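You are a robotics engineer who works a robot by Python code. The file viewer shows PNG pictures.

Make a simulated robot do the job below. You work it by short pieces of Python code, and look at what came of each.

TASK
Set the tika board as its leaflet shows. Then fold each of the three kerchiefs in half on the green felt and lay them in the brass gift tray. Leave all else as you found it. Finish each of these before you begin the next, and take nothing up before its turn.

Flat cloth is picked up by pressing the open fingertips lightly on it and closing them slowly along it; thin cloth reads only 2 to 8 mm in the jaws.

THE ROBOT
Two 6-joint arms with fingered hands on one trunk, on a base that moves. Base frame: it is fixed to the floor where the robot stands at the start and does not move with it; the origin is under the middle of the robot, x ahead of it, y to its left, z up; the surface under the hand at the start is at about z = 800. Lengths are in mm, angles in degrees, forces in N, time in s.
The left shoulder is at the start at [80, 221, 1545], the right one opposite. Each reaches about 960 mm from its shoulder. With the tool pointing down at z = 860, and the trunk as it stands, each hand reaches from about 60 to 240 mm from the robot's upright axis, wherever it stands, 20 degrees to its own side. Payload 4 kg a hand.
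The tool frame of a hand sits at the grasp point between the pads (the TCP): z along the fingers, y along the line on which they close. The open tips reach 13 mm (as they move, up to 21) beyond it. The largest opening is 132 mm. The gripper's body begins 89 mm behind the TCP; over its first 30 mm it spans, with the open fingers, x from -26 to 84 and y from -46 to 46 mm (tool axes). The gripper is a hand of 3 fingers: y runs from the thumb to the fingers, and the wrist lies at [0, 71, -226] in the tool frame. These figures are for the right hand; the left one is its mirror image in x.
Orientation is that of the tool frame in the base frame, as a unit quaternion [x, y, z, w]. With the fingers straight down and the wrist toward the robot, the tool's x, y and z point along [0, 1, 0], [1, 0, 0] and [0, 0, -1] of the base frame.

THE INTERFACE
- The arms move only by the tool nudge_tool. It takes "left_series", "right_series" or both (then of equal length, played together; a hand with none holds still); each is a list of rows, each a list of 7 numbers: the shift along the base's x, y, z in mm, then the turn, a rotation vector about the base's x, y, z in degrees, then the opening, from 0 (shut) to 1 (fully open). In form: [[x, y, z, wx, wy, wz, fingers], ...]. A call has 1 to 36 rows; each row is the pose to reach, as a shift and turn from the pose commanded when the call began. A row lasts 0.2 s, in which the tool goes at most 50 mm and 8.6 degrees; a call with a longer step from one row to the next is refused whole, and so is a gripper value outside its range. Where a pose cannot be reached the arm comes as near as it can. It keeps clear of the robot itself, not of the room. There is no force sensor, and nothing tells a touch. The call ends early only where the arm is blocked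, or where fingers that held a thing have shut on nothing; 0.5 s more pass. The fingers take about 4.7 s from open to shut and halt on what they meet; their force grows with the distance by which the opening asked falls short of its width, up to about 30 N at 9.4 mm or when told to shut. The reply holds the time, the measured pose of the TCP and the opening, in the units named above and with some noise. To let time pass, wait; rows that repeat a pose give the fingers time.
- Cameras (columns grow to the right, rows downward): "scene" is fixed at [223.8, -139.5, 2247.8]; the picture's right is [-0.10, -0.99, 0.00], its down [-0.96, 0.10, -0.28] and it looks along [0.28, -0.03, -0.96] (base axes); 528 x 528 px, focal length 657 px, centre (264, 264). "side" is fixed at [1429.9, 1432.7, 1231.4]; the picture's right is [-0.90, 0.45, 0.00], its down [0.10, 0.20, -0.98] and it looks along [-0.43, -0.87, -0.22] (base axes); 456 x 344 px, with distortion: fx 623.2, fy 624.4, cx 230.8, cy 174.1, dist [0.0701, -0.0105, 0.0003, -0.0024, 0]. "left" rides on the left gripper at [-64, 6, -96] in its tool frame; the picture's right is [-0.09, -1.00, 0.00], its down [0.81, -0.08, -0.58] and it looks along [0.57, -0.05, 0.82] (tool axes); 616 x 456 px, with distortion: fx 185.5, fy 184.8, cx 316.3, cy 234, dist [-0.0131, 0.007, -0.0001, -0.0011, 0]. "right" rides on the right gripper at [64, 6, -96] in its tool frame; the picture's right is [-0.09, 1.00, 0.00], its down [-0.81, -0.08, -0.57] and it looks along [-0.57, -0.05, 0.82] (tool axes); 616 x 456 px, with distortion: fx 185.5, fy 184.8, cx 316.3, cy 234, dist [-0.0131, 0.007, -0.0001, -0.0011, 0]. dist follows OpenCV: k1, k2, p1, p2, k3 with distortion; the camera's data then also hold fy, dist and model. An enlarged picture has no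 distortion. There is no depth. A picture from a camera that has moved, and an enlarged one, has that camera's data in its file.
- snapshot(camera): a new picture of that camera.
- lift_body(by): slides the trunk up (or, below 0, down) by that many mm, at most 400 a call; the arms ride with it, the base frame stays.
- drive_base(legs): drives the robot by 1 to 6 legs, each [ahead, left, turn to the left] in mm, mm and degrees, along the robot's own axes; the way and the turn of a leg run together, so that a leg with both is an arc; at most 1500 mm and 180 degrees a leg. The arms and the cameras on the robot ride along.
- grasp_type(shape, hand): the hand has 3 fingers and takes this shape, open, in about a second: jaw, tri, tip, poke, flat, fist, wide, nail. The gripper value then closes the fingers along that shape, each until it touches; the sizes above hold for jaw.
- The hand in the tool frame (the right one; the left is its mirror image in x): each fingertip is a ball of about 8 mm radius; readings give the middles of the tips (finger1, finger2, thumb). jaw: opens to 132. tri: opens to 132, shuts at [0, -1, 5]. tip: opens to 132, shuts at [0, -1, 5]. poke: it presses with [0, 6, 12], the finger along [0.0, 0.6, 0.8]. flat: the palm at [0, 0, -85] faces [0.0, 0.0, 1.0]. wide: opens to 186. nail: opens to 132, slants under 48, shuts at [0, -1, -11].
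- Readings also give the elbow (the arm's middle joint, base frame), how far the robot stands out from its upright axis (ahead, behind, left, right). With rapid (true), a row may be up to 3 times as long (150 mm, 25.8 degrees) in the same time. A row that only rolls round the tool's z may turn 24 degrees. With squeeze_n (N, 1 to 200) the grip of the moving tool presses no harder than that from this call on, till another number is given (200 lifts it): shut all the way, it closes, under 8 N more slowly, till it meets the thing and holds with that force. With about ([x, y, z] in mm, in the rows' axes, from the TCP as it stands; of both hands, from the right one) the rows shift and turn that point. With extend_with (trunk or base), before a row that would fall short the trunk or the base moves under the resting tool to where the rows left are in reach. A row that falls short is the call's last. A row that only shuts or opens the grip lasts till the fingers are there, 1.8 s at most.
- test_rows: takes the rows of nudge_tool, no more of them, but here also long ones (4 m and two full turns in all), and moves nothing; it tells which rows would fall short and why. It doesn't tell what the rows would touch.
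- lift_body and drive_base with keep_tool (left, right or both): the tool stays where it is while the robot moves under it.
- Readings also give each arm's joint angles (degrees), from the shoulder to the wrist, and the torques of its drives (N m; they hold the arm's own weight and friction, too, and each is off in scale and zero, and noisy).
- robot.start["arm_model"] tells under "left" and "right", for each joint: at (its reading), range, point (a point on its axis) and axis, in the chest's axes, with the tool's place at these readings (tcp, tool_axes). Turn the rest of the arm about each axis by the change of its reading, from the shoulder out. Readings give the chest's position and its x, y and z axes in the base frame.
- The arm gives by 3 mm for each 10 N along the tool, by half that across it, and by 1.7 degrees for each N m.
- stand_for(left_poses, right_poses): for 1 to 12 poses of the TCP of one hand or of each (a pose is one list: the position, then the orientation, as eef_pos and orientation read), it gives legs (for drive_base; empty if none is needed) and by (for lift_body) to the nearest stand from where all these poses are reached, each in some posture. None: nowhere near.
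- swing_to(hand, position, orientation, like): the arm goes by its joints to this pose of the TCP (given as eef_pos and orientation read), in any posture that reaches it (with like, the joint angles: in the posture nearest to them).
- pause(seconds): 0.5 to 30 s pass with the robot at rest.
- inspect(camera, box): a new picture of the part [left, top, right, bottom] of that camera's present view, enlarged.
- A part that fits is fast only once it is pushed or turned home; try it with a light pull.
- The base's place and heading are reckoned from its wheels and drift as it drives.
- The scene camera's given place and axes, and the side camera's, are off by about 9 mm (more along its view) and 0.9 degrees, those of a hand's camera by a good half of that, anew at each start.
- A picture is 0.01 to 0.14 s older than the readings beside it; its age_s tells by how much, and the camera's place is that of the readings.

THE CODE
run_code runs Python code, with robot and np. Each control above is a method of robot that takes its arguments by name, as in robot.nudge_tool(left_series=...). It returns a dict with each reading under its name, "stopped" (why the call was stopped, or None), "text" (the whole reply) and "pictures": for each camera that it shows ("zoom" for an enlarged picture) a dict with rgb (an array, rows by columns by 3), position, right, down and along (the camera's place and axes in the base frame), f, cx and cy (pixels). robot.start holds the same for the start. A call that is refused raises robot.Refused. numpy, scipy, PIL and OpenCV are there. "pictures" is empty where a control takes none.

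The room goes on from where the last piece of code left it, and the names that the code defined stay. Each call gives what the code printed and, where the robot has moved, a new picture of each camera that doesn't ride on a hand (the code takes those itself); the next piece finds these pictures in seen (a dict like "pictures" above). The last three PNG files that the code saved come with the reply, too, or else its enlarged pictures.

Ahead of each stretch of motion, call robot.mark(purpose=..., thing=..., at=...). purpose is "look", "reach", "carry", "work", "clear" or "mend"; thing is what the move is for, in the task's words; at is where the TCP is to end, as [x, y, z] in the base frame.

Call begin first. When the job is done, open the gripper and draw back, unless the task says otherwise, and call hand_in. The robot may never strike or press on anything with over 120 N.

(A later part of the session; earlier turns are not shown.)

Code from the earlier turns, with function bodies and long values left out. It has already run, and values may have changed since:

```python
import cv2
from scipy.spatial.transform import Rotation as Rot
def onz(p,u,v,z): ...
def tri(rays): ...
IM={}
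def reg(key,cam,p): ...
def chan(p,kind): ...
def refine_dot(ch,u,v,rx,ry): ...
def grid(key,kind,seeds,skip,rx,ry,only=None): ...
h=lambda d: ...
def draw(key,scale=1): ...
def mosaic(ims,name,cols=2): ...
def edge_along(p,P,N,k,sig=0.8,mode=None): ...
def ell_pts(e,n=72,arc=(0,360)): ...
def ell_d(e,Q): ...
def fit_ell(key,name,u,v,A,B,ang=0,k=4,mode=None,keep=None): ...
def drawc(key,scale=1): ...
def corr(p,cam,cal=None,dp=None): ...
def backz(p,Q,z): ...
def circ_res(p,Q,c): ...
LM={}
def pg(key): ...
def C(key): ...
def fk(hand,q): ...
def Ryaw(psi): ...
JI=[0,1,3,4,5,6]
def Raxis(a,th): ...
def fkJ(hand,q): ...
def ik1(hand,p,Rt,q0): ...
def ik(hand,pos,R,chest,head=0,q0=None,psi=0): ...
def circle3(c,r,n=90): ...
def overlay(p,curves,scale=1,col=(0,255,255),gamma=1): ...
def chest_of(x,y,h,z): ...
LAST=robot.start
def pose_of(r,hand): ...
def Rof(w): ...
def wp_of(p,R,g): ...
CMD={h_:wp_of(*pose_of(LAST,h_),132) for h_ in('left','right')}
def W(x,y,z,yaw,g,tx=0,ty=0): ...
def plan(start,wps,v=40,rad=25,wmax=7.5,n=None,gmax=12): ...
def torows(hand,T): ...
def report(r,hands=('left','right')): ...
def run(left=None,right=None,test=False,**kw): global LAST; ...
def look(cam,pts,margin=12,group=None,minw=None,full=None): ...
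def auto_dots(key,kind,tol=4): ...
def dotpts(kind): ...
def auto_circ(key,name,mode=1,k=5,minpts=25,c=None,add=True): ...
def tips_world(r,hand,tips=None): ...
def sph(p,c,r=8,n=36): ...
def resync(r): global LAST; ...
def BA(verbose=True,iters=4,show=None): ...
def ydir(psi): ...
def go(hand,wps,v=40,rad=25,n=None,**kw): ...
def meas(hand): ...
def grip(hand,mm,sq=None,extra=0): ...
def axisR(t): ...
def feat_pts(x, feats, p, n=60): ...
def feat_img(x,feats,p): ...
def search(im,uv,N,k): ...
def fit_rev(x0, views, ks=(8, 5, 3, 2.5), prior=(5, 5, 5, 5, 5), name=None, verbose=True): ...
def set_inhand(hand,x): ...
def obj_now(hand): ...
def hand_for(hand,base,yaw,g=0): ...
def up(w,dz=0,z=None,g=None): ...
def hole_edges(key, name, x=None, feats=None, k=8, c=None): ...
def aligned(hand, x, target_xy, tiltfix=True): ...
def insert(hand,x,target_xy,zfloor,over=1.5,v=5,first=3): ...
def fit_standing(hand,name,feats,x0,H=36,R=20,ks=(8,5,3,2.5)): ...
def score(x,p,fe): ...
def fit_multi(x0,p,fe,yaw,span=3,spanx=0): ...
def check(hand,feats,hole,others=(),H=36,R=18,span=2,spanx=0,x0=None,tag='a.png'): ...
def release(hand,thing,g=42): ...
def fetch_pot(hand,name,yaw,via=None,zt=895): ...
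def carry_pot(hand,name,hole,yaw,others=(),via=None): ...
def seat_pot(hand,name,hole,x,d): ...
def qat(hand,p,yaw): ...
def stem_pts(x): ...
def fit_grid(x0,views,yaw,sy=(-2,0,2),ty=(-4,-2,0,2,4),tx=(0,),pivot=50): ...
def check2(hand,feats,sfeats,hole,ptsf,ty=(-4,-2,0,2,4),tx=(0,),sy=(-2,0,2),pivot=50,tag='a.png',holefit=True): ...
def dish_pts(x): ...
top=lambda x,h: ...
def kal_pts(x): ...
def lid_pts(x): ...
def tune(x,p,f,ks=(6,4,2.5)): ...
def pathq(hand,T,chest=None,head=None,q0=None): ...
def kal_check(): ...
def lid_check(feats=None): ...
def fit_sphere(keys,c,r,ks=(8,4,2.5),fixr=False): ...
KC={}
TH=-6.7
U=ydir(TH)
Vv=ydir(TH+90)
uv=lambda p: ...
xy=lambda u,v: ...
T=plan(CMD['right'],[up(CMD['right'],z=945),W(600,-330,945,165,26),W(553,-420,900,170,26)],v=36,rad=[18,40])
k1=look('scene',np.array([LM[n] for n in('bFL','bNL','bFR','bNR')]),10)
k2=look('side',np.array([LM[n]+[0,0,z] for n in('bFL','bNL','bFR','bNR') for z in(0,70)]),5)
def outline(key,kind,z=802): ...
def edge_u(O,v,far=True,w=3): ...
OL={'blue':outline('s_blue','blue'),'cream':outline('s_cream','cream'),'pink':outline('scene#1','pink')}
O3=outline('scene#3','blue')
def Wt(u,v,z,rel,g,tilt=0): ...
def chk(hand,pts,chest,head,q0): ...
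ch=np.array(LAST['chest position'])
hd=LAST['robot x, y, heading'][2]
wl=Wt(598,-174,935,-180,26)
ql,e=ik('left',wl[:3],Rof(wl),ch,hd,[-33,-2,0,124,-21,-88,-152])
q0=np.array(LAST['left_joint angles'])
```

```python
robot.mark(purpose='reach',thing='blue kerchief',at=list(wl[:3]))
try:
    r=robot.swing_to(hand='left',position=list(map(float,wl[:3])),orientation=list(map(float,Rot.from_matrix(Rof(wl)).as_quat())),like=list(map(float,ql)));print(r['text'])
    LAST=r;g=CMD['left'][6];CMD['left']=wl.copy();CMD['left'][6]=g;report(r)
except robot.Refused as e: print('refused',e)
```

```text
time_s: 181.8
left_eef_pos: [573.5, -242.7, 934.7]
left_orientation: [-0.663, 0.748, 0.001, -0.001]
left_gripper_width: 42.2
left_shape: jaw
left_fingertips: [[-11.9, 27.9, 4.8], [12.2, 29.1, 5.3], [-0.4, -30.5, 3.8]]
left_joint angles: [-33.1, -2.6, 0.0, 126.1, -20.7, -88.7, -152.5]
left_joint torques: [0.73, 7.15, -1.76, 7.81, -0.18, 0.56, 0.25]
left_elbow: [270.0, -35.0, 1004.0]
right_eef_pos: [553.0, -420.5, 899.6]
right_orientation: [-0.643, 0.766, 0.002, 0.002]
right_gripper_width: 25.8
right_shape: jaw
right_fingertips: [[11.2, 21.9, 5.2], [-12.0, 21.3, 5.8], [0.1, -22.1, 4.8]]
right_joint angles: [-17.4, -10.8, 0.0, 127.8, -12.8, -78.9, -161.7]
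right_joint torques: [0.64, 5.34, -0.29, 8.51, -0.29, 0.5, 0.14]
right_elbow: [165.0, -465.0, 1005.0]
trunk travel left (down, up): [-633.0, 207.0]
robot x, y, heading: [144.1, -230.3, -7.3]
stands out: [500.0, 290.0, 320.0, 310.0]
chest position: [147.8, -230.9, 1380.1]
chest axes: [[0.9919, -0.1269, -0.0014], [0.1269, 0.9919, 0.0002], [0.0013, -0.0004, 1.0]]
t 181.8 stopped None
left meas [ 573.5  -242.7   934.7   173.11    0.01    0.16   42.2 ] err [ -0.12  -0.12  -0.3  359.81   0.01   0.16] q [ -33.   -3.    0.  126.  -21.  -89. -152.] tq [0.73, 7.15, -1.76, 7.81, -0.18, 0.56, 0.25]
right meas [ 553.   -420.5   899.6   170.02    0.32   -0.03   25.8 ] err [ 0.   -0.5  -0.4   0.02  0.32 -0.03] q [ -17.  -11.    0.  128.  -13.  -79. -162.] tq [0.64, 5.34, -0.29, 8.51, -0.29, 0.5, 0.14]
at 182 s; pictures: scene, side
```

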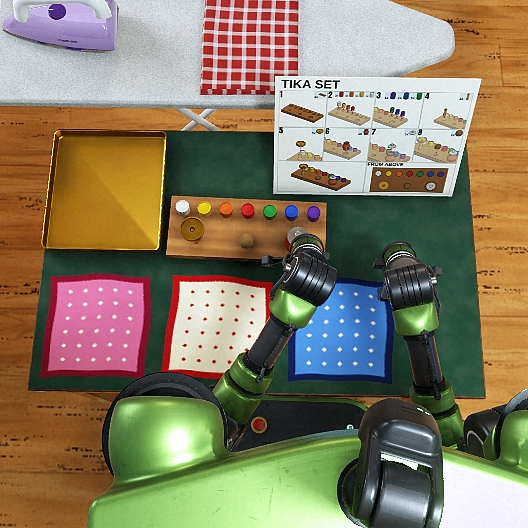

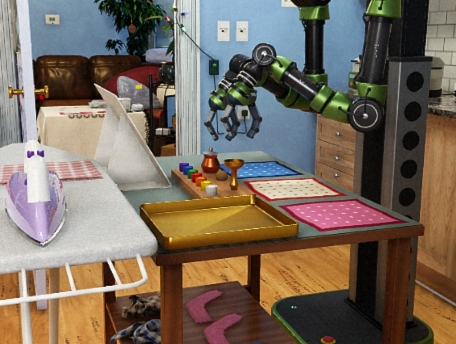

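```python
def report(r,hands=('left','right')):
    print('t',r['time_s'],'stopped',r['stopped'])
    for h_ in hands:
        m=meas(h_);print(h_,'uv',uv(m).round(1),'z %.1f'%m[2],'g',m[6],'err',(m-CMD[h_])[:6],'q',np.round(r[h_+'_joint angles']),'tips',np.array(r[h_+'_fingertips'])[:,1:].ravel())
def both(wl_,wr_,v=35,rad=20,n=None,**kw):
    a=plan(CMD['left'],wl_,v=v,rad=rad,n=n);b=plan(CMD['right'],wr_,v=v,rad=rad,n=n);N=max(len(a),len(b))
    return plan(CMD['left'],wl_,v=v,rad=rad,n=N),plan(CMD['right'],wr_,v=v,rad=rad,n=N)
def handviews(name='a.png',side_pts=None,R=45):
    ims=[]
    for h_ in('left','right'):
        m=meas(h_);k=look(h_,np.vstack([circle3(m[:3]-[0,0,12],R),circle3(m[:3]+[0,0,5],R*.6)]),5);ims.append(overlay(C(k),[],1,gamma=.75))
    if side_pts is None: side_pts=np.array([meas(h_)[:3]+d for h_ in CMD for d in([60,0,30],[-90,0,-20])])
    k=look('side',side_pts,4);ims.append(overlay(C(k),[],1.35,gamma=.8));k=look('scene',side_pts,30);ims.append(overlay(C(k),[],456/528,gamma=.8));mosaic(ims,name)
L0=Wt(598,-174,813.8,-180,26);R0=Wt(597,-352,813.4,177,26)
robot.mark(purpose='reach',thing='blue kerchief',at=list(L0[:3]))
a,b=both([up(L0,z=880),up(L0,z=820)],[up(R0,z=870),up(R0,z=820)],v=25)
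a=np.vstack([a,plan(a[-1],[L0],n=3)]);b=np.vstack([b,plan(b[-1],[R0],n=3)])
run(a,b);handviews()
```

```text
t 184.2 stopped None
left uv [ 597.5 -174.2] z 815.5 g 24.7 err [-0.52 -0.12  1.7  -0.19 -0.08  0.09] q [ -33.   -8.    0.  111.  -22.  -69. -145.] tips [ 21.7   6.2  21.    4.8 -21.7   4.5]
right uv [ 597.  -352.3] z 814.7 g 26.2 err [-0.05 -0.25  1.3   0.21  0.25  0.06] q [ -17.  -14.    0.  116.  -14.  -64. -159.] tips [ 21.9   5.2  21.3   5.8 -22.1   4.8]
at 184 s; pictures: scene, side, a.png
```

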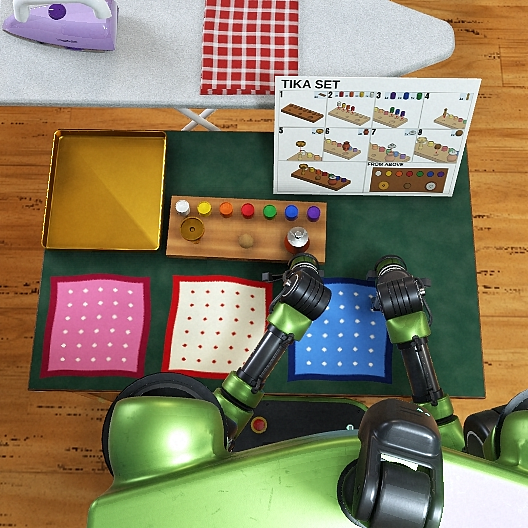

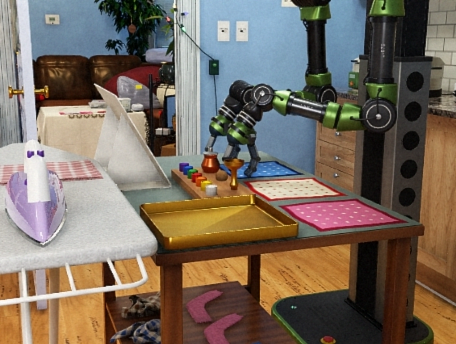

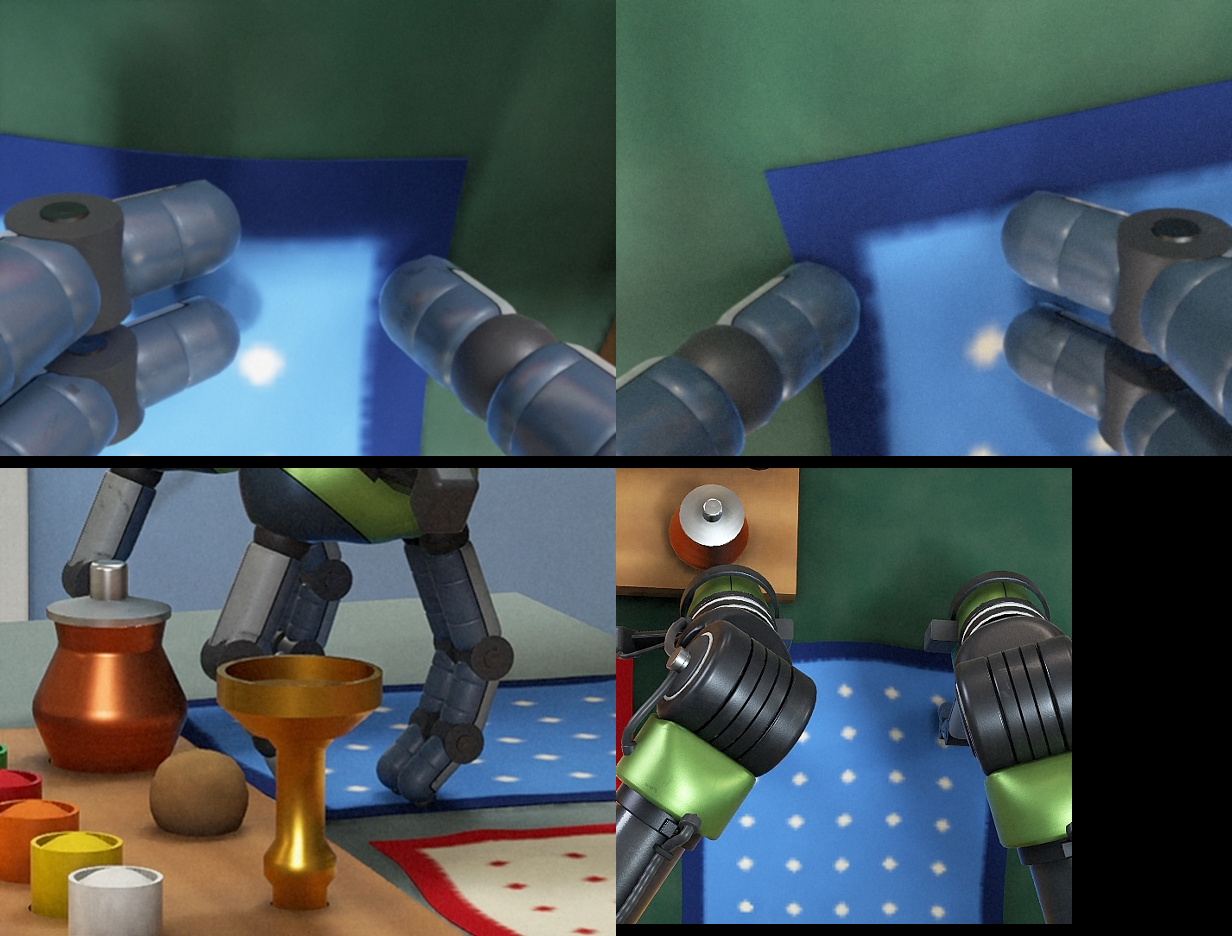

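```python
def slowclose(g0=26,step=3.7,sq=25,dz=0):
    gs=list(np.linspace(g0,0,int(round(g0/step))+1)[1:]);gs+=[0]
    return run(**{h_:np.array([up(CMD[h_],dz*min(1,(i+1)/len(gs)),g=g_) for i,g_ in enumerate(gs)]) for h_ in CMD},squeeze_n=sq)
robot.mark(purpose='work',thing='blue kerchief',at=list(L0[:3]))
slowclose();handviews()
```

```text
time_s: 188.3
left_eef_pos: [573.9, -242.2, 813.7]
left_orientation: [-0.663, 0.748, 0.001, -0.001]
left_gripper_width: 0.0
left_shape: jaw
left_fingertips: [[-11.7, 1.3, 3.5], [12.8, 1.0, 3.4], [0.2, -1.1, 0.7]]
left_joint angles: [-33.0, -8.0, 0.0, 110.5, -22.2, -69.1, -144.8]
left_joint torques: [0.6, 6.68, -1.38, 8.57, -0.36, 0.49, 0.26]
left_elbow: [242.0, -12.0, 1004.0]
right_eef_pos: [551.7, -419.7, 814.1]
right_orientation: [-0.646, 0.763, 0.003, 0.001]
right_gripper_width: 0.0
right_shape: jaw
right_fingertips: [[12.2, 0.9, 3.7], [-11.4, 0.4, 3.7], [0.5, 0.8, 2.0]]
right_joint angles: [-17.4, -14.1, 0.0, 116.0, -13.6, -64.3, -158.5]
right_joint torques: [-0.34, 3.71, -0.84, 9.01, -0.43, 0.39, 0.13]
right_elbow: [144.0, -469.0, 1007.0]
left joints allow a turn about the tool's z of: [20.0, -70.0]
right joints allow a turn about the tool's z of: [80.0, -10.0]
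trunk travel left (down, up): [-633.0, 207.0]
robot x, y, heading: [144.2, -230.3, -7.3]
stands out: [480.0, 290.0, 320.0, 310.0]
chest position: [147.9, -230.8, 1380.0]
chest axes: [[0.9919, -0.1268, -0.0014], [0.1268, 0.9919, 0.0002], [0.0013, -0.0004, 1.0]]
stopped in row 7 (left hand): the held thing left the tool; the commanded pose is now the measured one
at 189 s; pictures: scene, side, a.png
```

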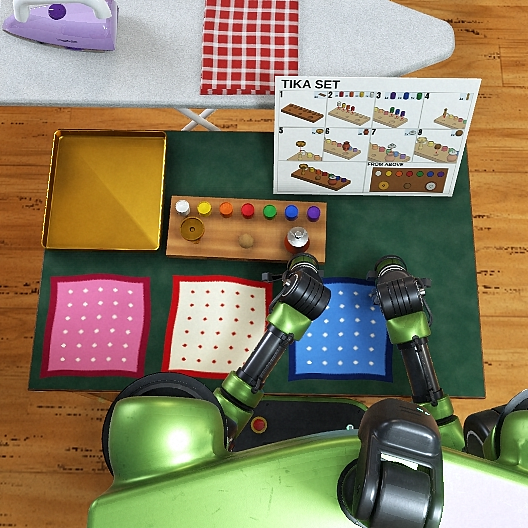

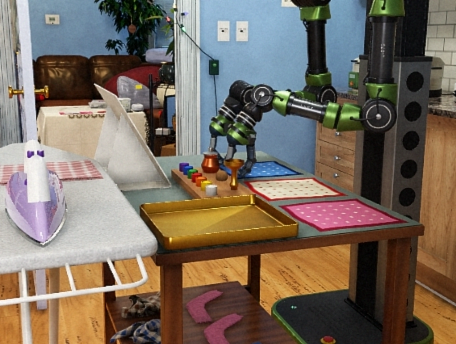

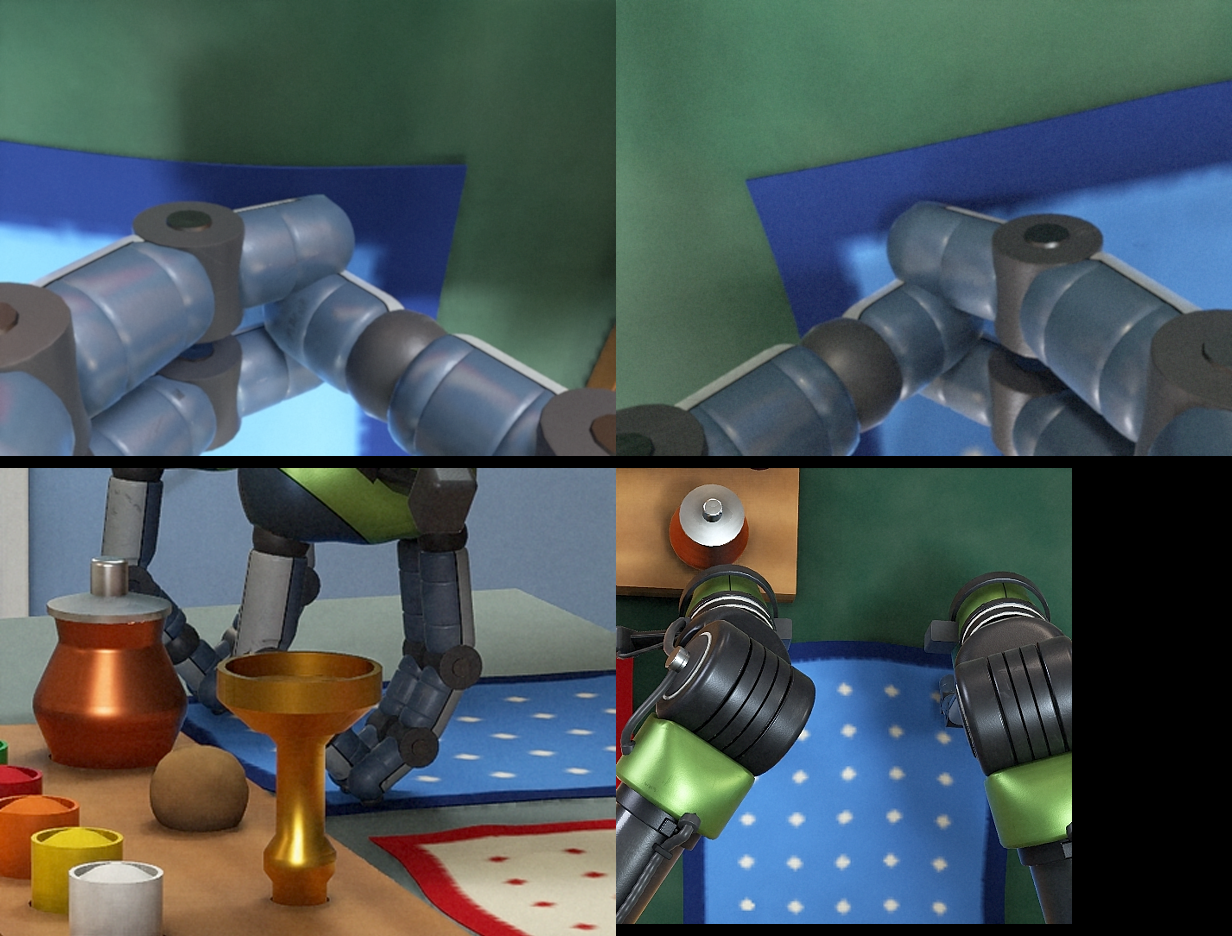

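```python
resync(LAST)
for h_ in CMD: CMD[h_][6]=0
ims=[]
m=meas('left');k=look('side',np.array([m[:3]]),1,minw=28);p=C(k);ims.append(overlay(p,[sph(p,c,8,24) for c in tips_world(LAST,'left')],1.8,gamma=.55))
m=meas('right');k=look('side',np.array([m[:3]]),1,minw=28);p=C(k);ims.append(overlay(p,[sph(p,c,8,24) for c in tips_world(LAST,'right')],1.8,gamma=.55))
mosaic(ims,'a.png')
sk=[k for k in IM if k.startswith('side#')];print(sk)
```

```text
['side#4', 'side#5', 'side#16', 'side#28', 'side#30', 'side#35', 'side#43', 'side#46', 'side#49', 'side#54', 'side#58', 'side#62', 'side#65', 'side#69', 'side#72', 'side#76', 'side#79', 'side#83', 'side#86', 'side#90', 'side#92', 'side#93', 'side#97', 'side#99', 'side#102', 'side#104', 'side#106', 'side#110', 'side#113', 'side#114', 'side#116', 'side#119', 'side#121', 'side#123', 'side#126', 'side#129', 'side#131', 'side#133', 'side#136', 'side#139', 'side#142', 'side#145', 'side#147', 'side#149', 'side#155', 'side#157', 'side#159', 'side#162', 'side#166', 'side#168', 'side#169']
at 191 s; pictures: a.png
```

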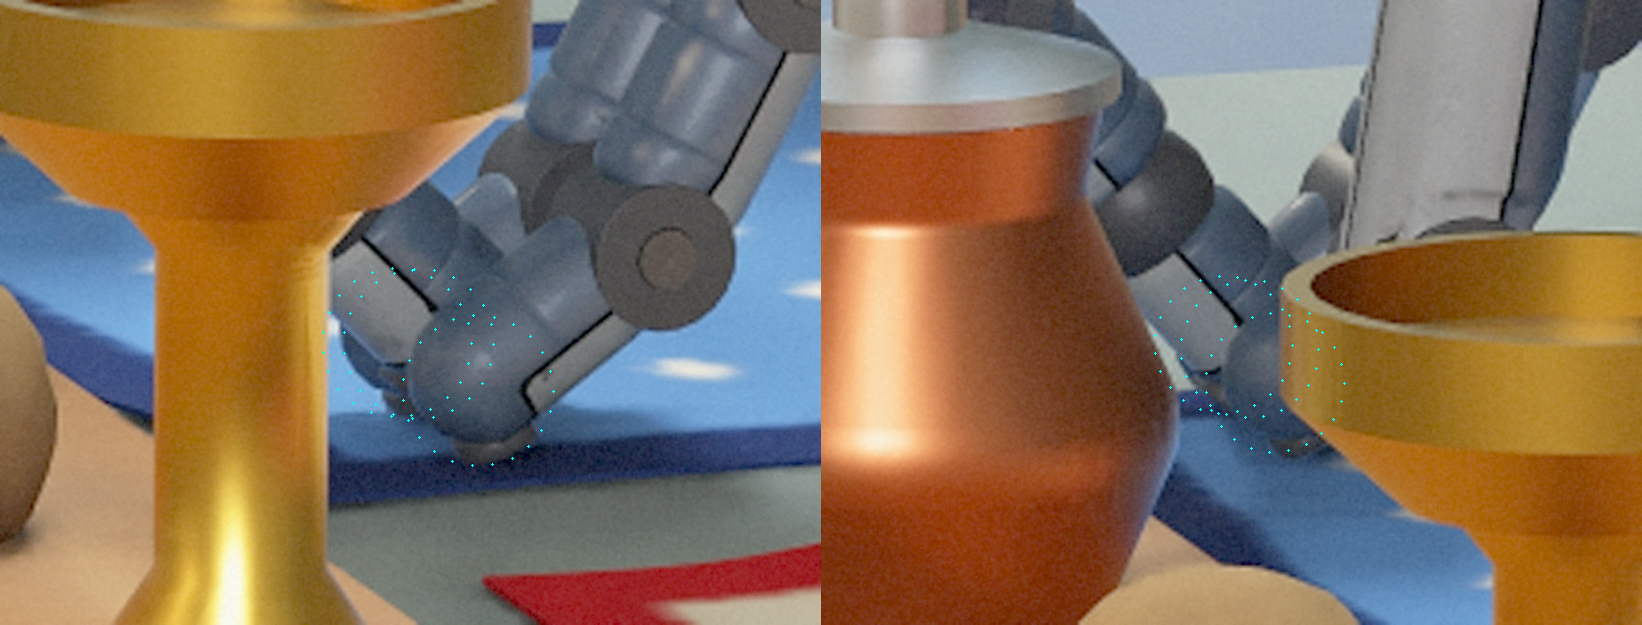

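```python
ims=[]
for k in['side_pot','side_dish','side#116','side#114','side#159','side#16']:
    ims.append(overlay(C(k),[],1.35,gamma=.6))
mosaic(ims,'a.png',3)
```

```text
at 191 s; pictures: a.png
```

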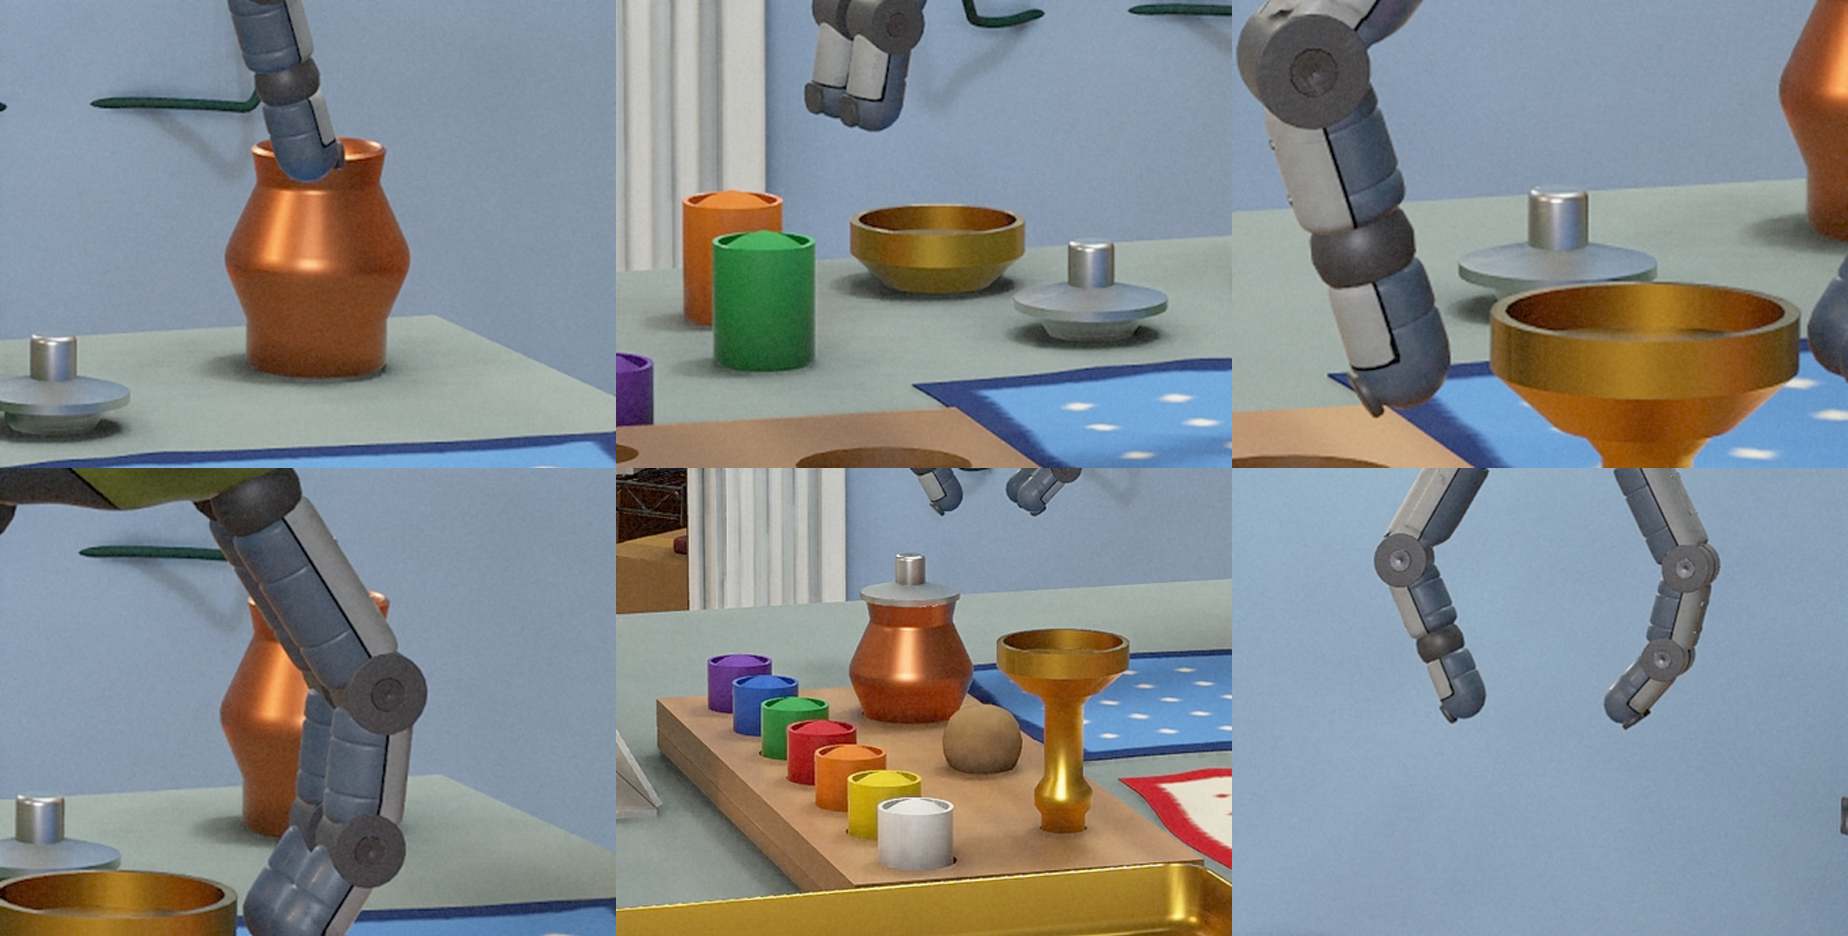

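```python
k=look('scene',np.array([KC['blue'][c] for c in KC['blue']]),10);O=outline(k,'blue')
print([(v,round(edge_u(O,v),1),round(edge_u(O,v,False),1),round(edge_u(OL['blue'],v),1)) for v in(-240,-260,-290)])
L0=Wt(510.5,-176,812.3,-180,132);R0=Wt(510.5,-350,812.0,178,132)
robot.mark(purpose='mend',thing='blue kerchief',at=list(L0[:3]))
def seq(hand,w,n=22):
    T=plan(CMD[hand],[up(CMD[hand],z=835),up(w,z=835,g=0),up(w,z=820,g=0)],n=n,rad=15);T[:,6]=np.clip(np.linspace(-6,140,n),0,132);T[0,6]=0;T[T[:,6]<13,6]=0
    return np.vstack([T,[T[-1]]*2,plan(T[-1],[w],n=3)])
run(seq('left',L0),seq('right',R0));handviews(R=95)
```

```text
Traceback (most recent call last):
  File "code81", line 3, in <module>
    print([(v,round(edge_u(O,v),1),round(edge_u(O,v,False),1),round(edge_u(OL['blue'],v),1)) for v in(-240,-260,-290)])
                                                                    ~~~~~~^^^^^^^^^^^^^^
  File "code74", line 8, in edge_u
    s=O[np.abs(O[:,1]-v)<w];mid=(s[:,0].max()+s[:,0].min())/2;return s[s[:,0]>mid,0].mean() if far else s[s[:,0]<mid,0].mean()
                                 ~~~~~~~~~~^^
ValueError: zero-size array to reduction operation maximum which has no identity
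at 193 s; pictures: 522_zoom.png
```

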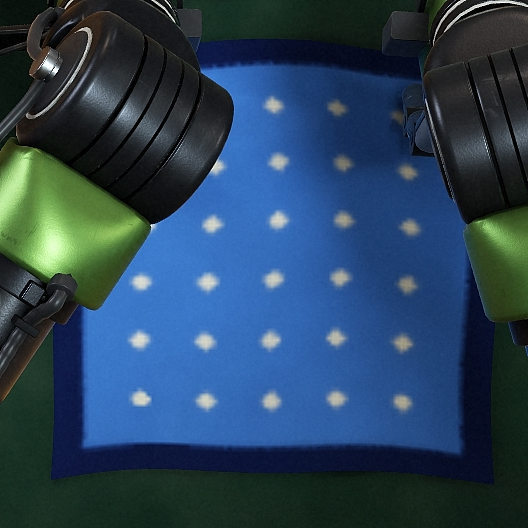

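```python
nl,nr=uv(onz(C(k),52,479,802)),uv(onz(C(k),493,484,802));print(nl,nr,[(v,round(edge_u(O,v),1),round(edge_u(O,v,False),1)) for v in(-260,-290)])
dL,dR=nl[0]-392,nr[0]-392
L0=Wt(510+dL,-176,812.3,-180,132);R0=Wt(508.6+dR,-350,812.0,178,132)
robot.mark(purpose='mend',thing='blue kerchief',at=list(L0[:3]))
def seq(hand,w,n=22):
    T=plan(CMD[hand],[up(CMD[hand],z=835),up(w,z=835,g=0),up(w,z=820,g=0)],n=n,rad=15);T[:,6]=np.clip(np.linspace(2,140,n),0,132);T[T[:,6]<13,6]=0
    return np.vstack([T,[T[-1]]*2,plan(T[-1],[w],n=3)])
run(seq('left',L0),seq('right',R0));handviews(R=95)
```

```text
[ 393.08 -148.81] [ 395.03 -375.95] [(-260, np.float64(630.4), np.float64(398.9)), (-290, np.float64(629.1), np.float64(400.5))]
t 198.6 stopped None
left uv [ 510.4 -175.7] z 813.7 g 131.9 err [-0.66  0.43  1.4  -0.19  0.01  0.16] q [ -44.  -18.    0.  119.  -28.  -72. -134.] tips [ 73.8   5.6  74.1   6.1 -74.9   3.1]
right uv [ 511.2 -349.7] z 813.2 g 131.8 err [-0.41  0.3   1.2   0.19  0.25  0.06] q [ -25.  -27.    0.  125.  -18.  -62. -151.] tips [ 74.2   4.3  74.1   4.7 -75.8   3.7]
at 199 s; pictures: scene, side, a.png
```

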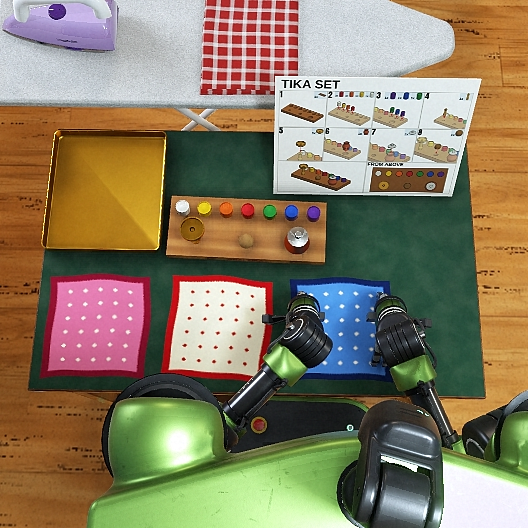

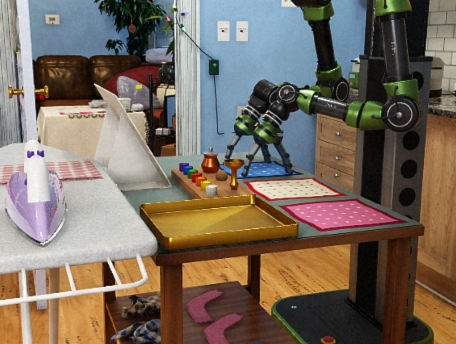

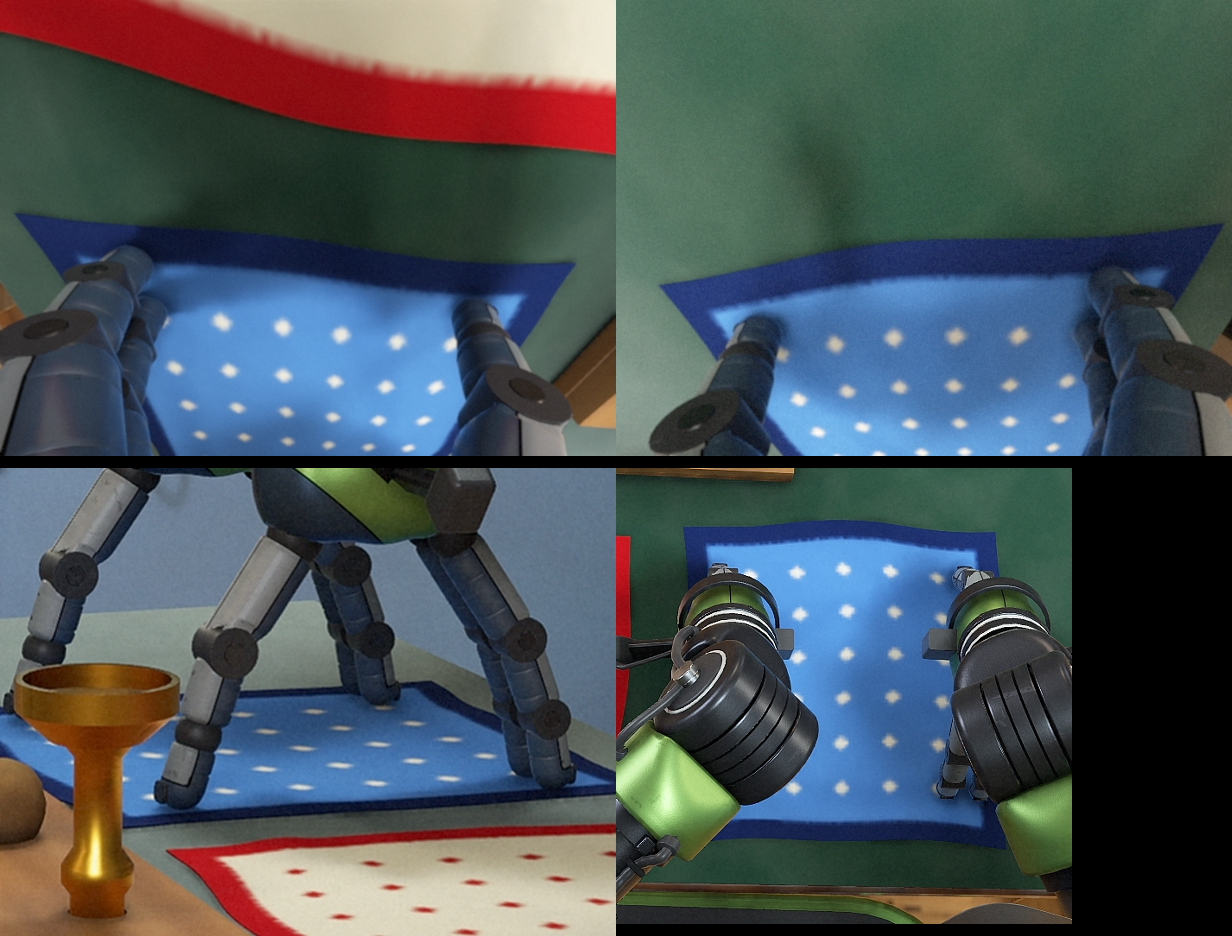

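```python
def closeto(g1,step=4,sq=25,du=0,dz=0,extra=0):
    T={}
    for h_ in CMD:
        g0=CMD[h_][6];n=max(1,int(abs(g0-g1)/step));rows=[]
        for i in range(1,n+1):
            w=up(CMD[h_],dz*i/n,g=g0+(g1-g0)*i/n);w[:2]+=U*du*i/n;rows.append(w)
        T[h_]=np.array(rows+[rows[-1]]*extra)
    return run(**T,squeeze_n=sq)
robot.mark(purpose='work',thing='blue kerchief',at=list(L0[:3]))
closeto(76);handviews(R=95)
```

```text
t 207.4 stopped None
left uv [ 510.3 -176.2] z 814.3 g 75.5 err [-0.76 -0.07  2.   -0.19 -0.07  0.25] q [ -44.  -18.    0.  119.  -28.  -72. -134.] tips [ 46.5   4.8  46.4   4.7 -46.8   4.9]
right uv [ 509.5 -349.8] z 814.4 g 45.2 err [-2.11  0.4   2.4   0.1   0.2   0.47] q [ -25.  -27.    0.  125.  -18.  -63. -151.] tips [ 33.5   5.1  28.4   5.2 -29.7   4.4]
at 207 s; pictures: scene, side, a.png
```

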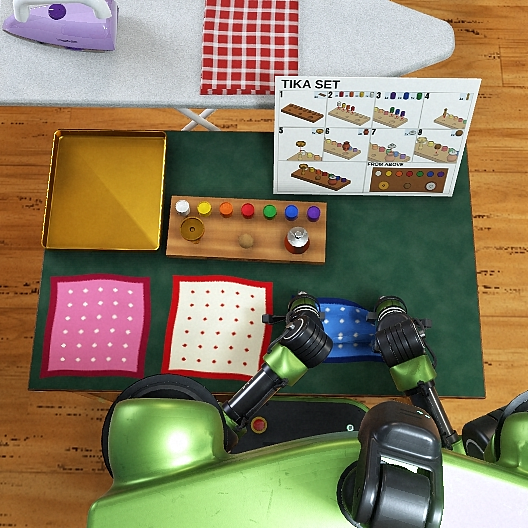

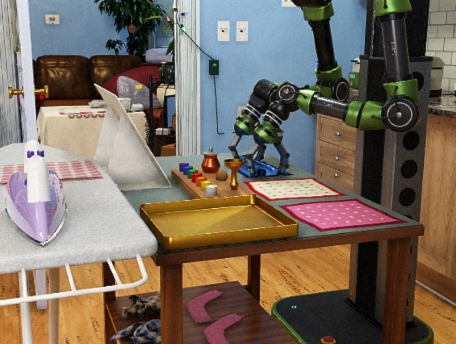

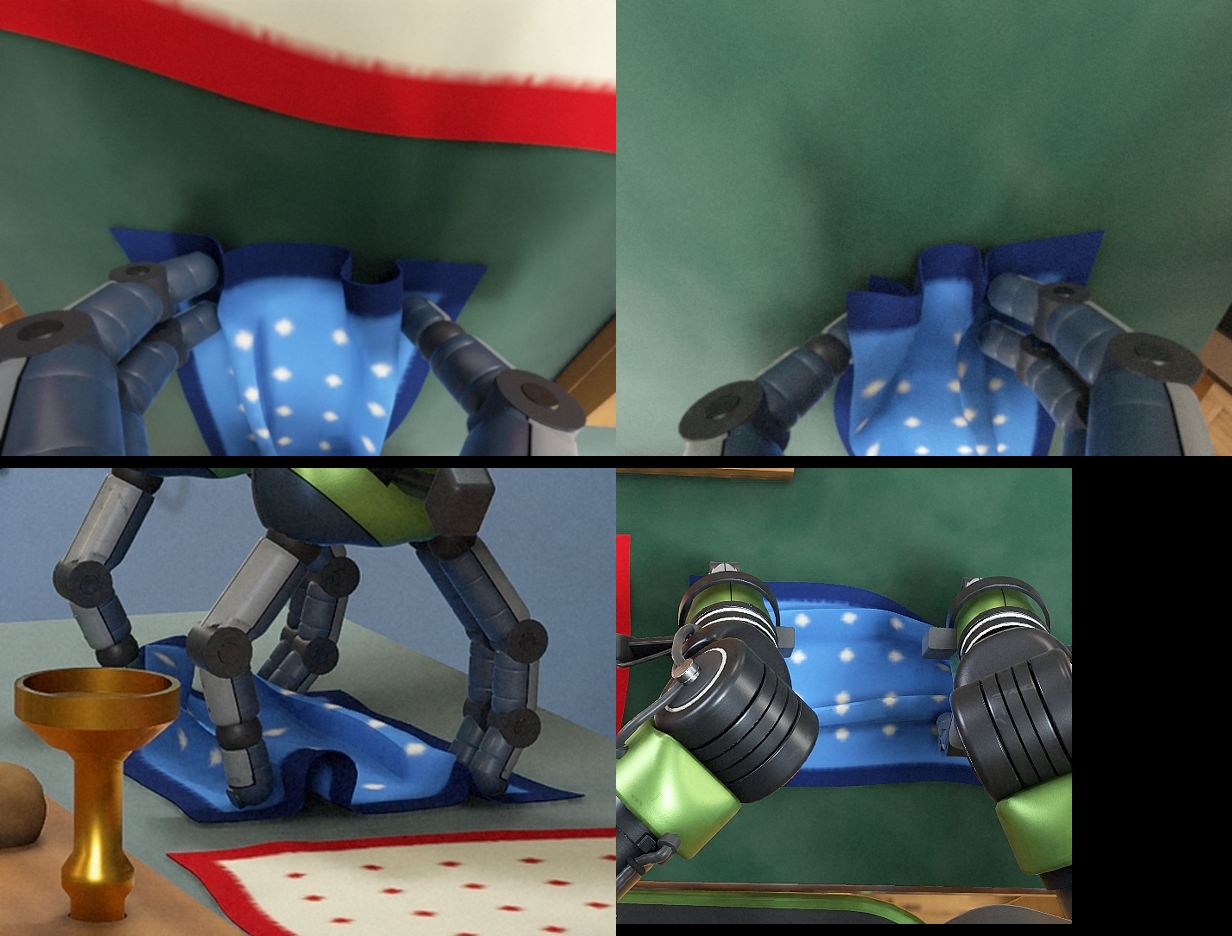

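```python
ims=[]
for h_ in('left','right'):
    m=meas(h_);k=look(h_,np.vstack([circle3(m[:3]-[0,0,12],60),circle3(m[:3]+[0,0,15],30)]),5);ims.append(overlay(C(k),[],1.4,gamma=.6))
mosaic(ims,'a.png')
k=look('scene',np.array([[*xy(u,v),802] for u in(420,610) for v in(-150,-375)]),5);k2=look('side',np.array([[*xy(u,v),z] for u in(420,610) for v in(-150,-375) for z in(800,850)]),2)
mosaic([overlay(C(k),[],1.4,gamma=.6),overlay(C(k2),[],2,gamma=.6)],'b.png');print(LAST['text'])
```

```text
time_s: 207.4
left_eef_pos: [486.3, -234.5, 814.3]
left_orientation: [-0.663, 0.748, 0.001, -0.002]
left_gripper_width: 75.5
left_shape: jaw
left_fingertips: [[-12.0, 46.5, 4.8], [12.2, 46.4, 4.7], [-0.5, -46.8, 4.9]]
left_joint angles: [-44.0, -18.2, 0.0, 119.2, -27.9, -72.5, -133.9]
left_joint torques: [0.08, 1.22, -1.79, 6.75, 0.13, -0.19, 0.23]
left_elbow: [203.0, 42.0, 1012.0]
right_eef_pos: [465.2, -406.9, 814.4]
right_orientation: [-0.652, 0.758, 0.004, -0.002]
right_gripper_width: 45.2
right_shape: jaw
right_fingertips: [[12.1, 33.5, 5.1], [-12.0, 28.4, 5.2], [0.1, -29.7, 4.4]]
right_joint angles: [-24.6, -26.7, 0.0, 125.1, -18.0, -63.0, -151.0]
right_joint torques: [0.98, -0.68, -0.82, 7.16, -0.57, 0.98, 0.09]
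right_elbow: [69.0, -499.0, 1028.0]
left joints allow a turn about the tool's z of: [30.0, -60.0]
right joints allow a turn about the tool's z of: [80.0, -10.0]
trunk travel left (down, up): [-633.0, 207.0]
robot x, y, heading: [144.1, -230.3, -7.3]
stands out: [410.0, 290.0, 350.0, 340.0]
chest position: [145.8, -230.4, 1380.1]
chest axes: [[0.9919, -0.1269, 0.0001], [0.1269, 0.9919, 0.0], [-0.0001, 0.0, 1.0]]
at 207 s; pictures: a.png, b.png
```

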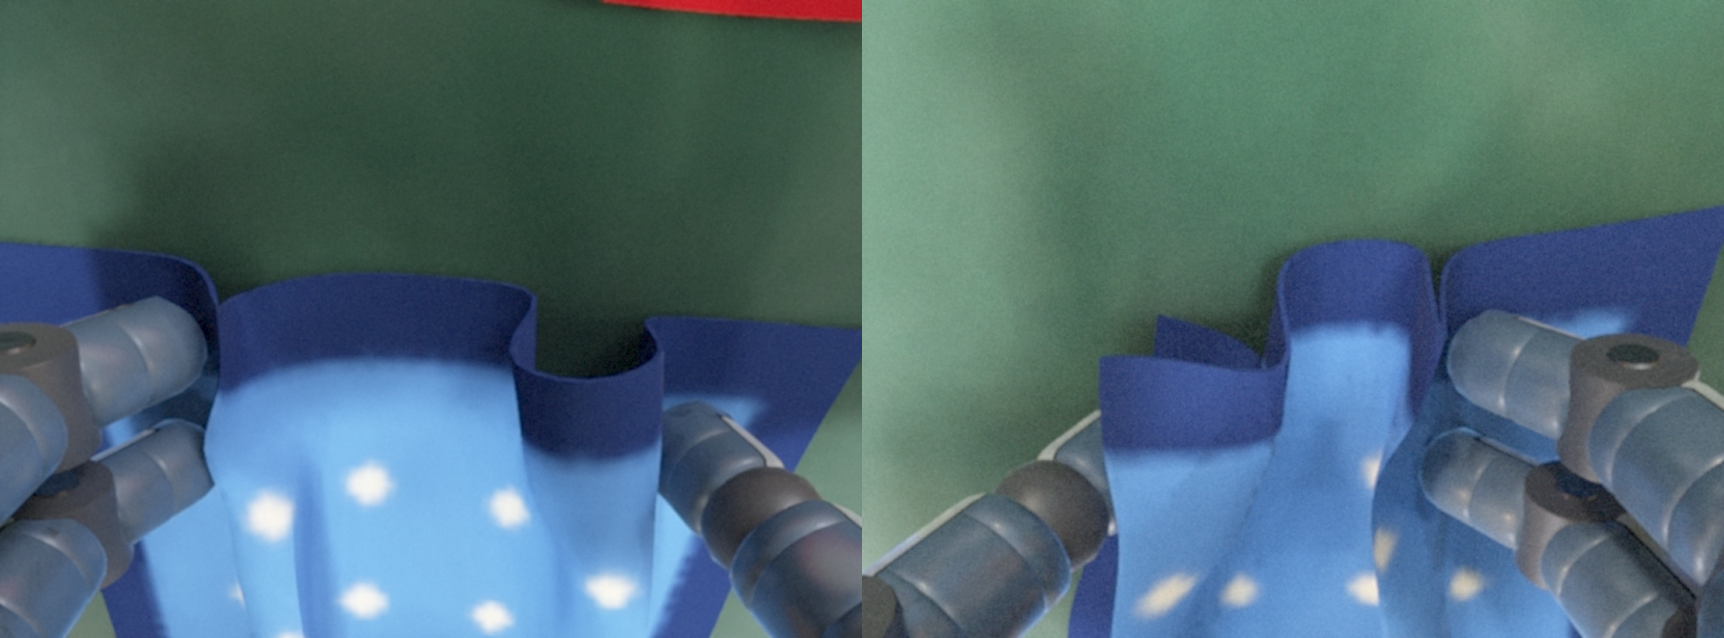

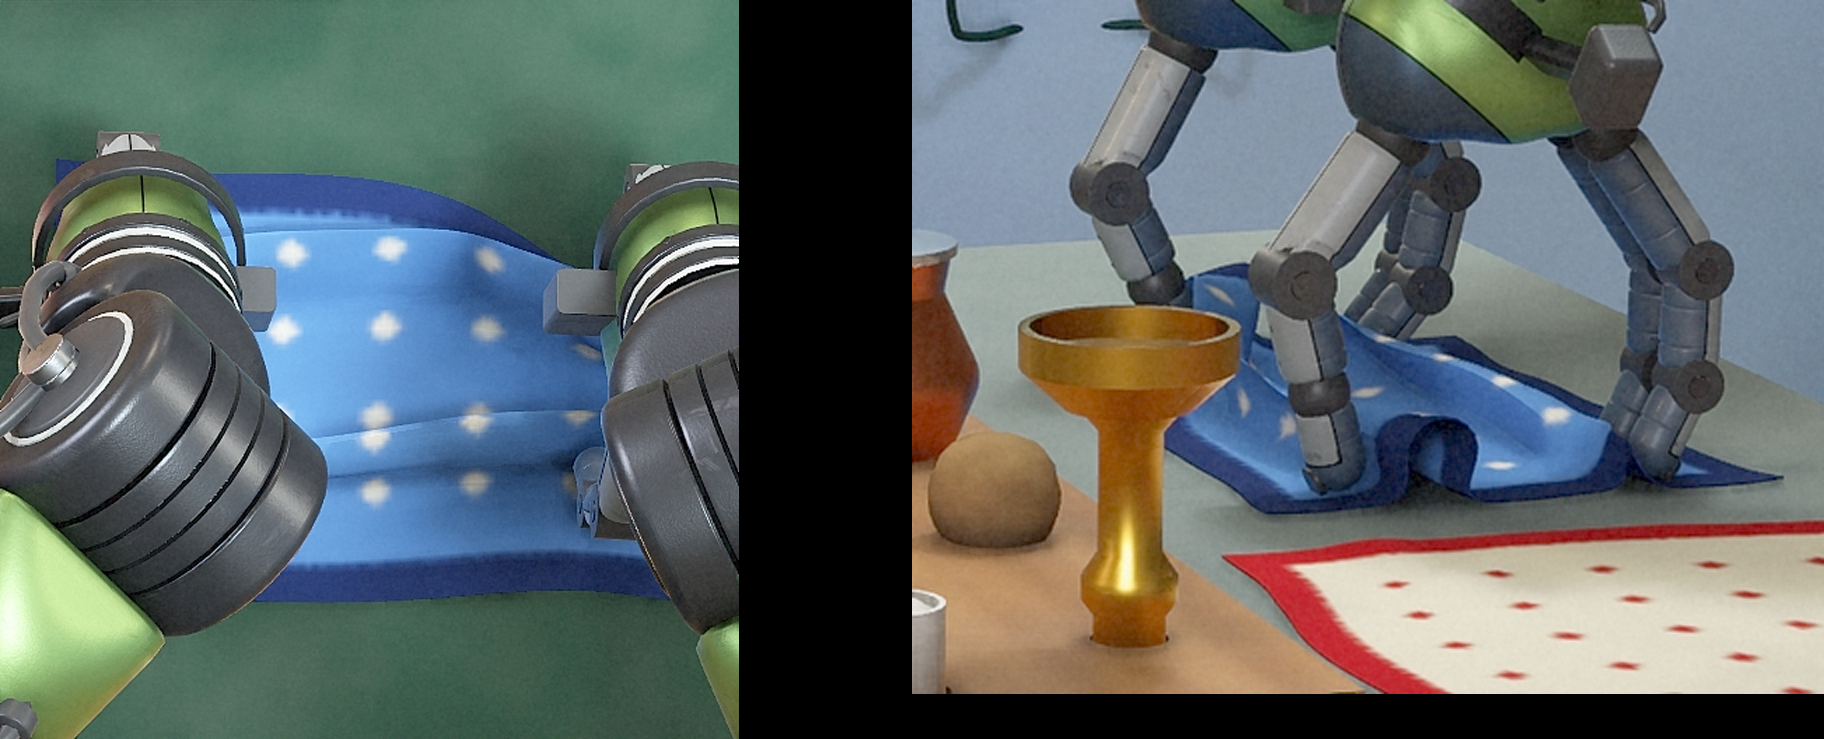

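```python
robot.mark(purpose='mend',thing='blue kerchief',at=list(L0[:3]))
T={}
for h_,g0 in(('left',76),('right',46)):
    w=CMD[h_].copy();w[4:6]=0.6*Vv;rows=[]
    for g_ in np.linspace(g0,132,13)[1:]: rows.append(up(w,g=g_))
    T[h_]=np.array(rows)
run(**T,squeeze_n=200);handviews(R=95)
```

```text
t 211.7 stopped None
left uv [ 509.9 -175.6] z 813.5 g 131.8 err [-1.16  0.53  1.2  -0.19  0.05 -0.03] q [ -44.  -18.    0.  119.  -28.  -73. -134.] tips [ 74.    4.7  74.2   4.8 -75.7   4. ]
right uv [ 511.  -349.9] z 812.8 g 131.6 err [-0.61  0.2   0.8   0.1   0.23  0.11] q [ -24.  -26.    0.  125.  -18.  -63. -151.] tips [ 74.1   4.4  74.3   5.2 -75.5   3.8]
at 212 s; pictures: scene, side, a.png
```

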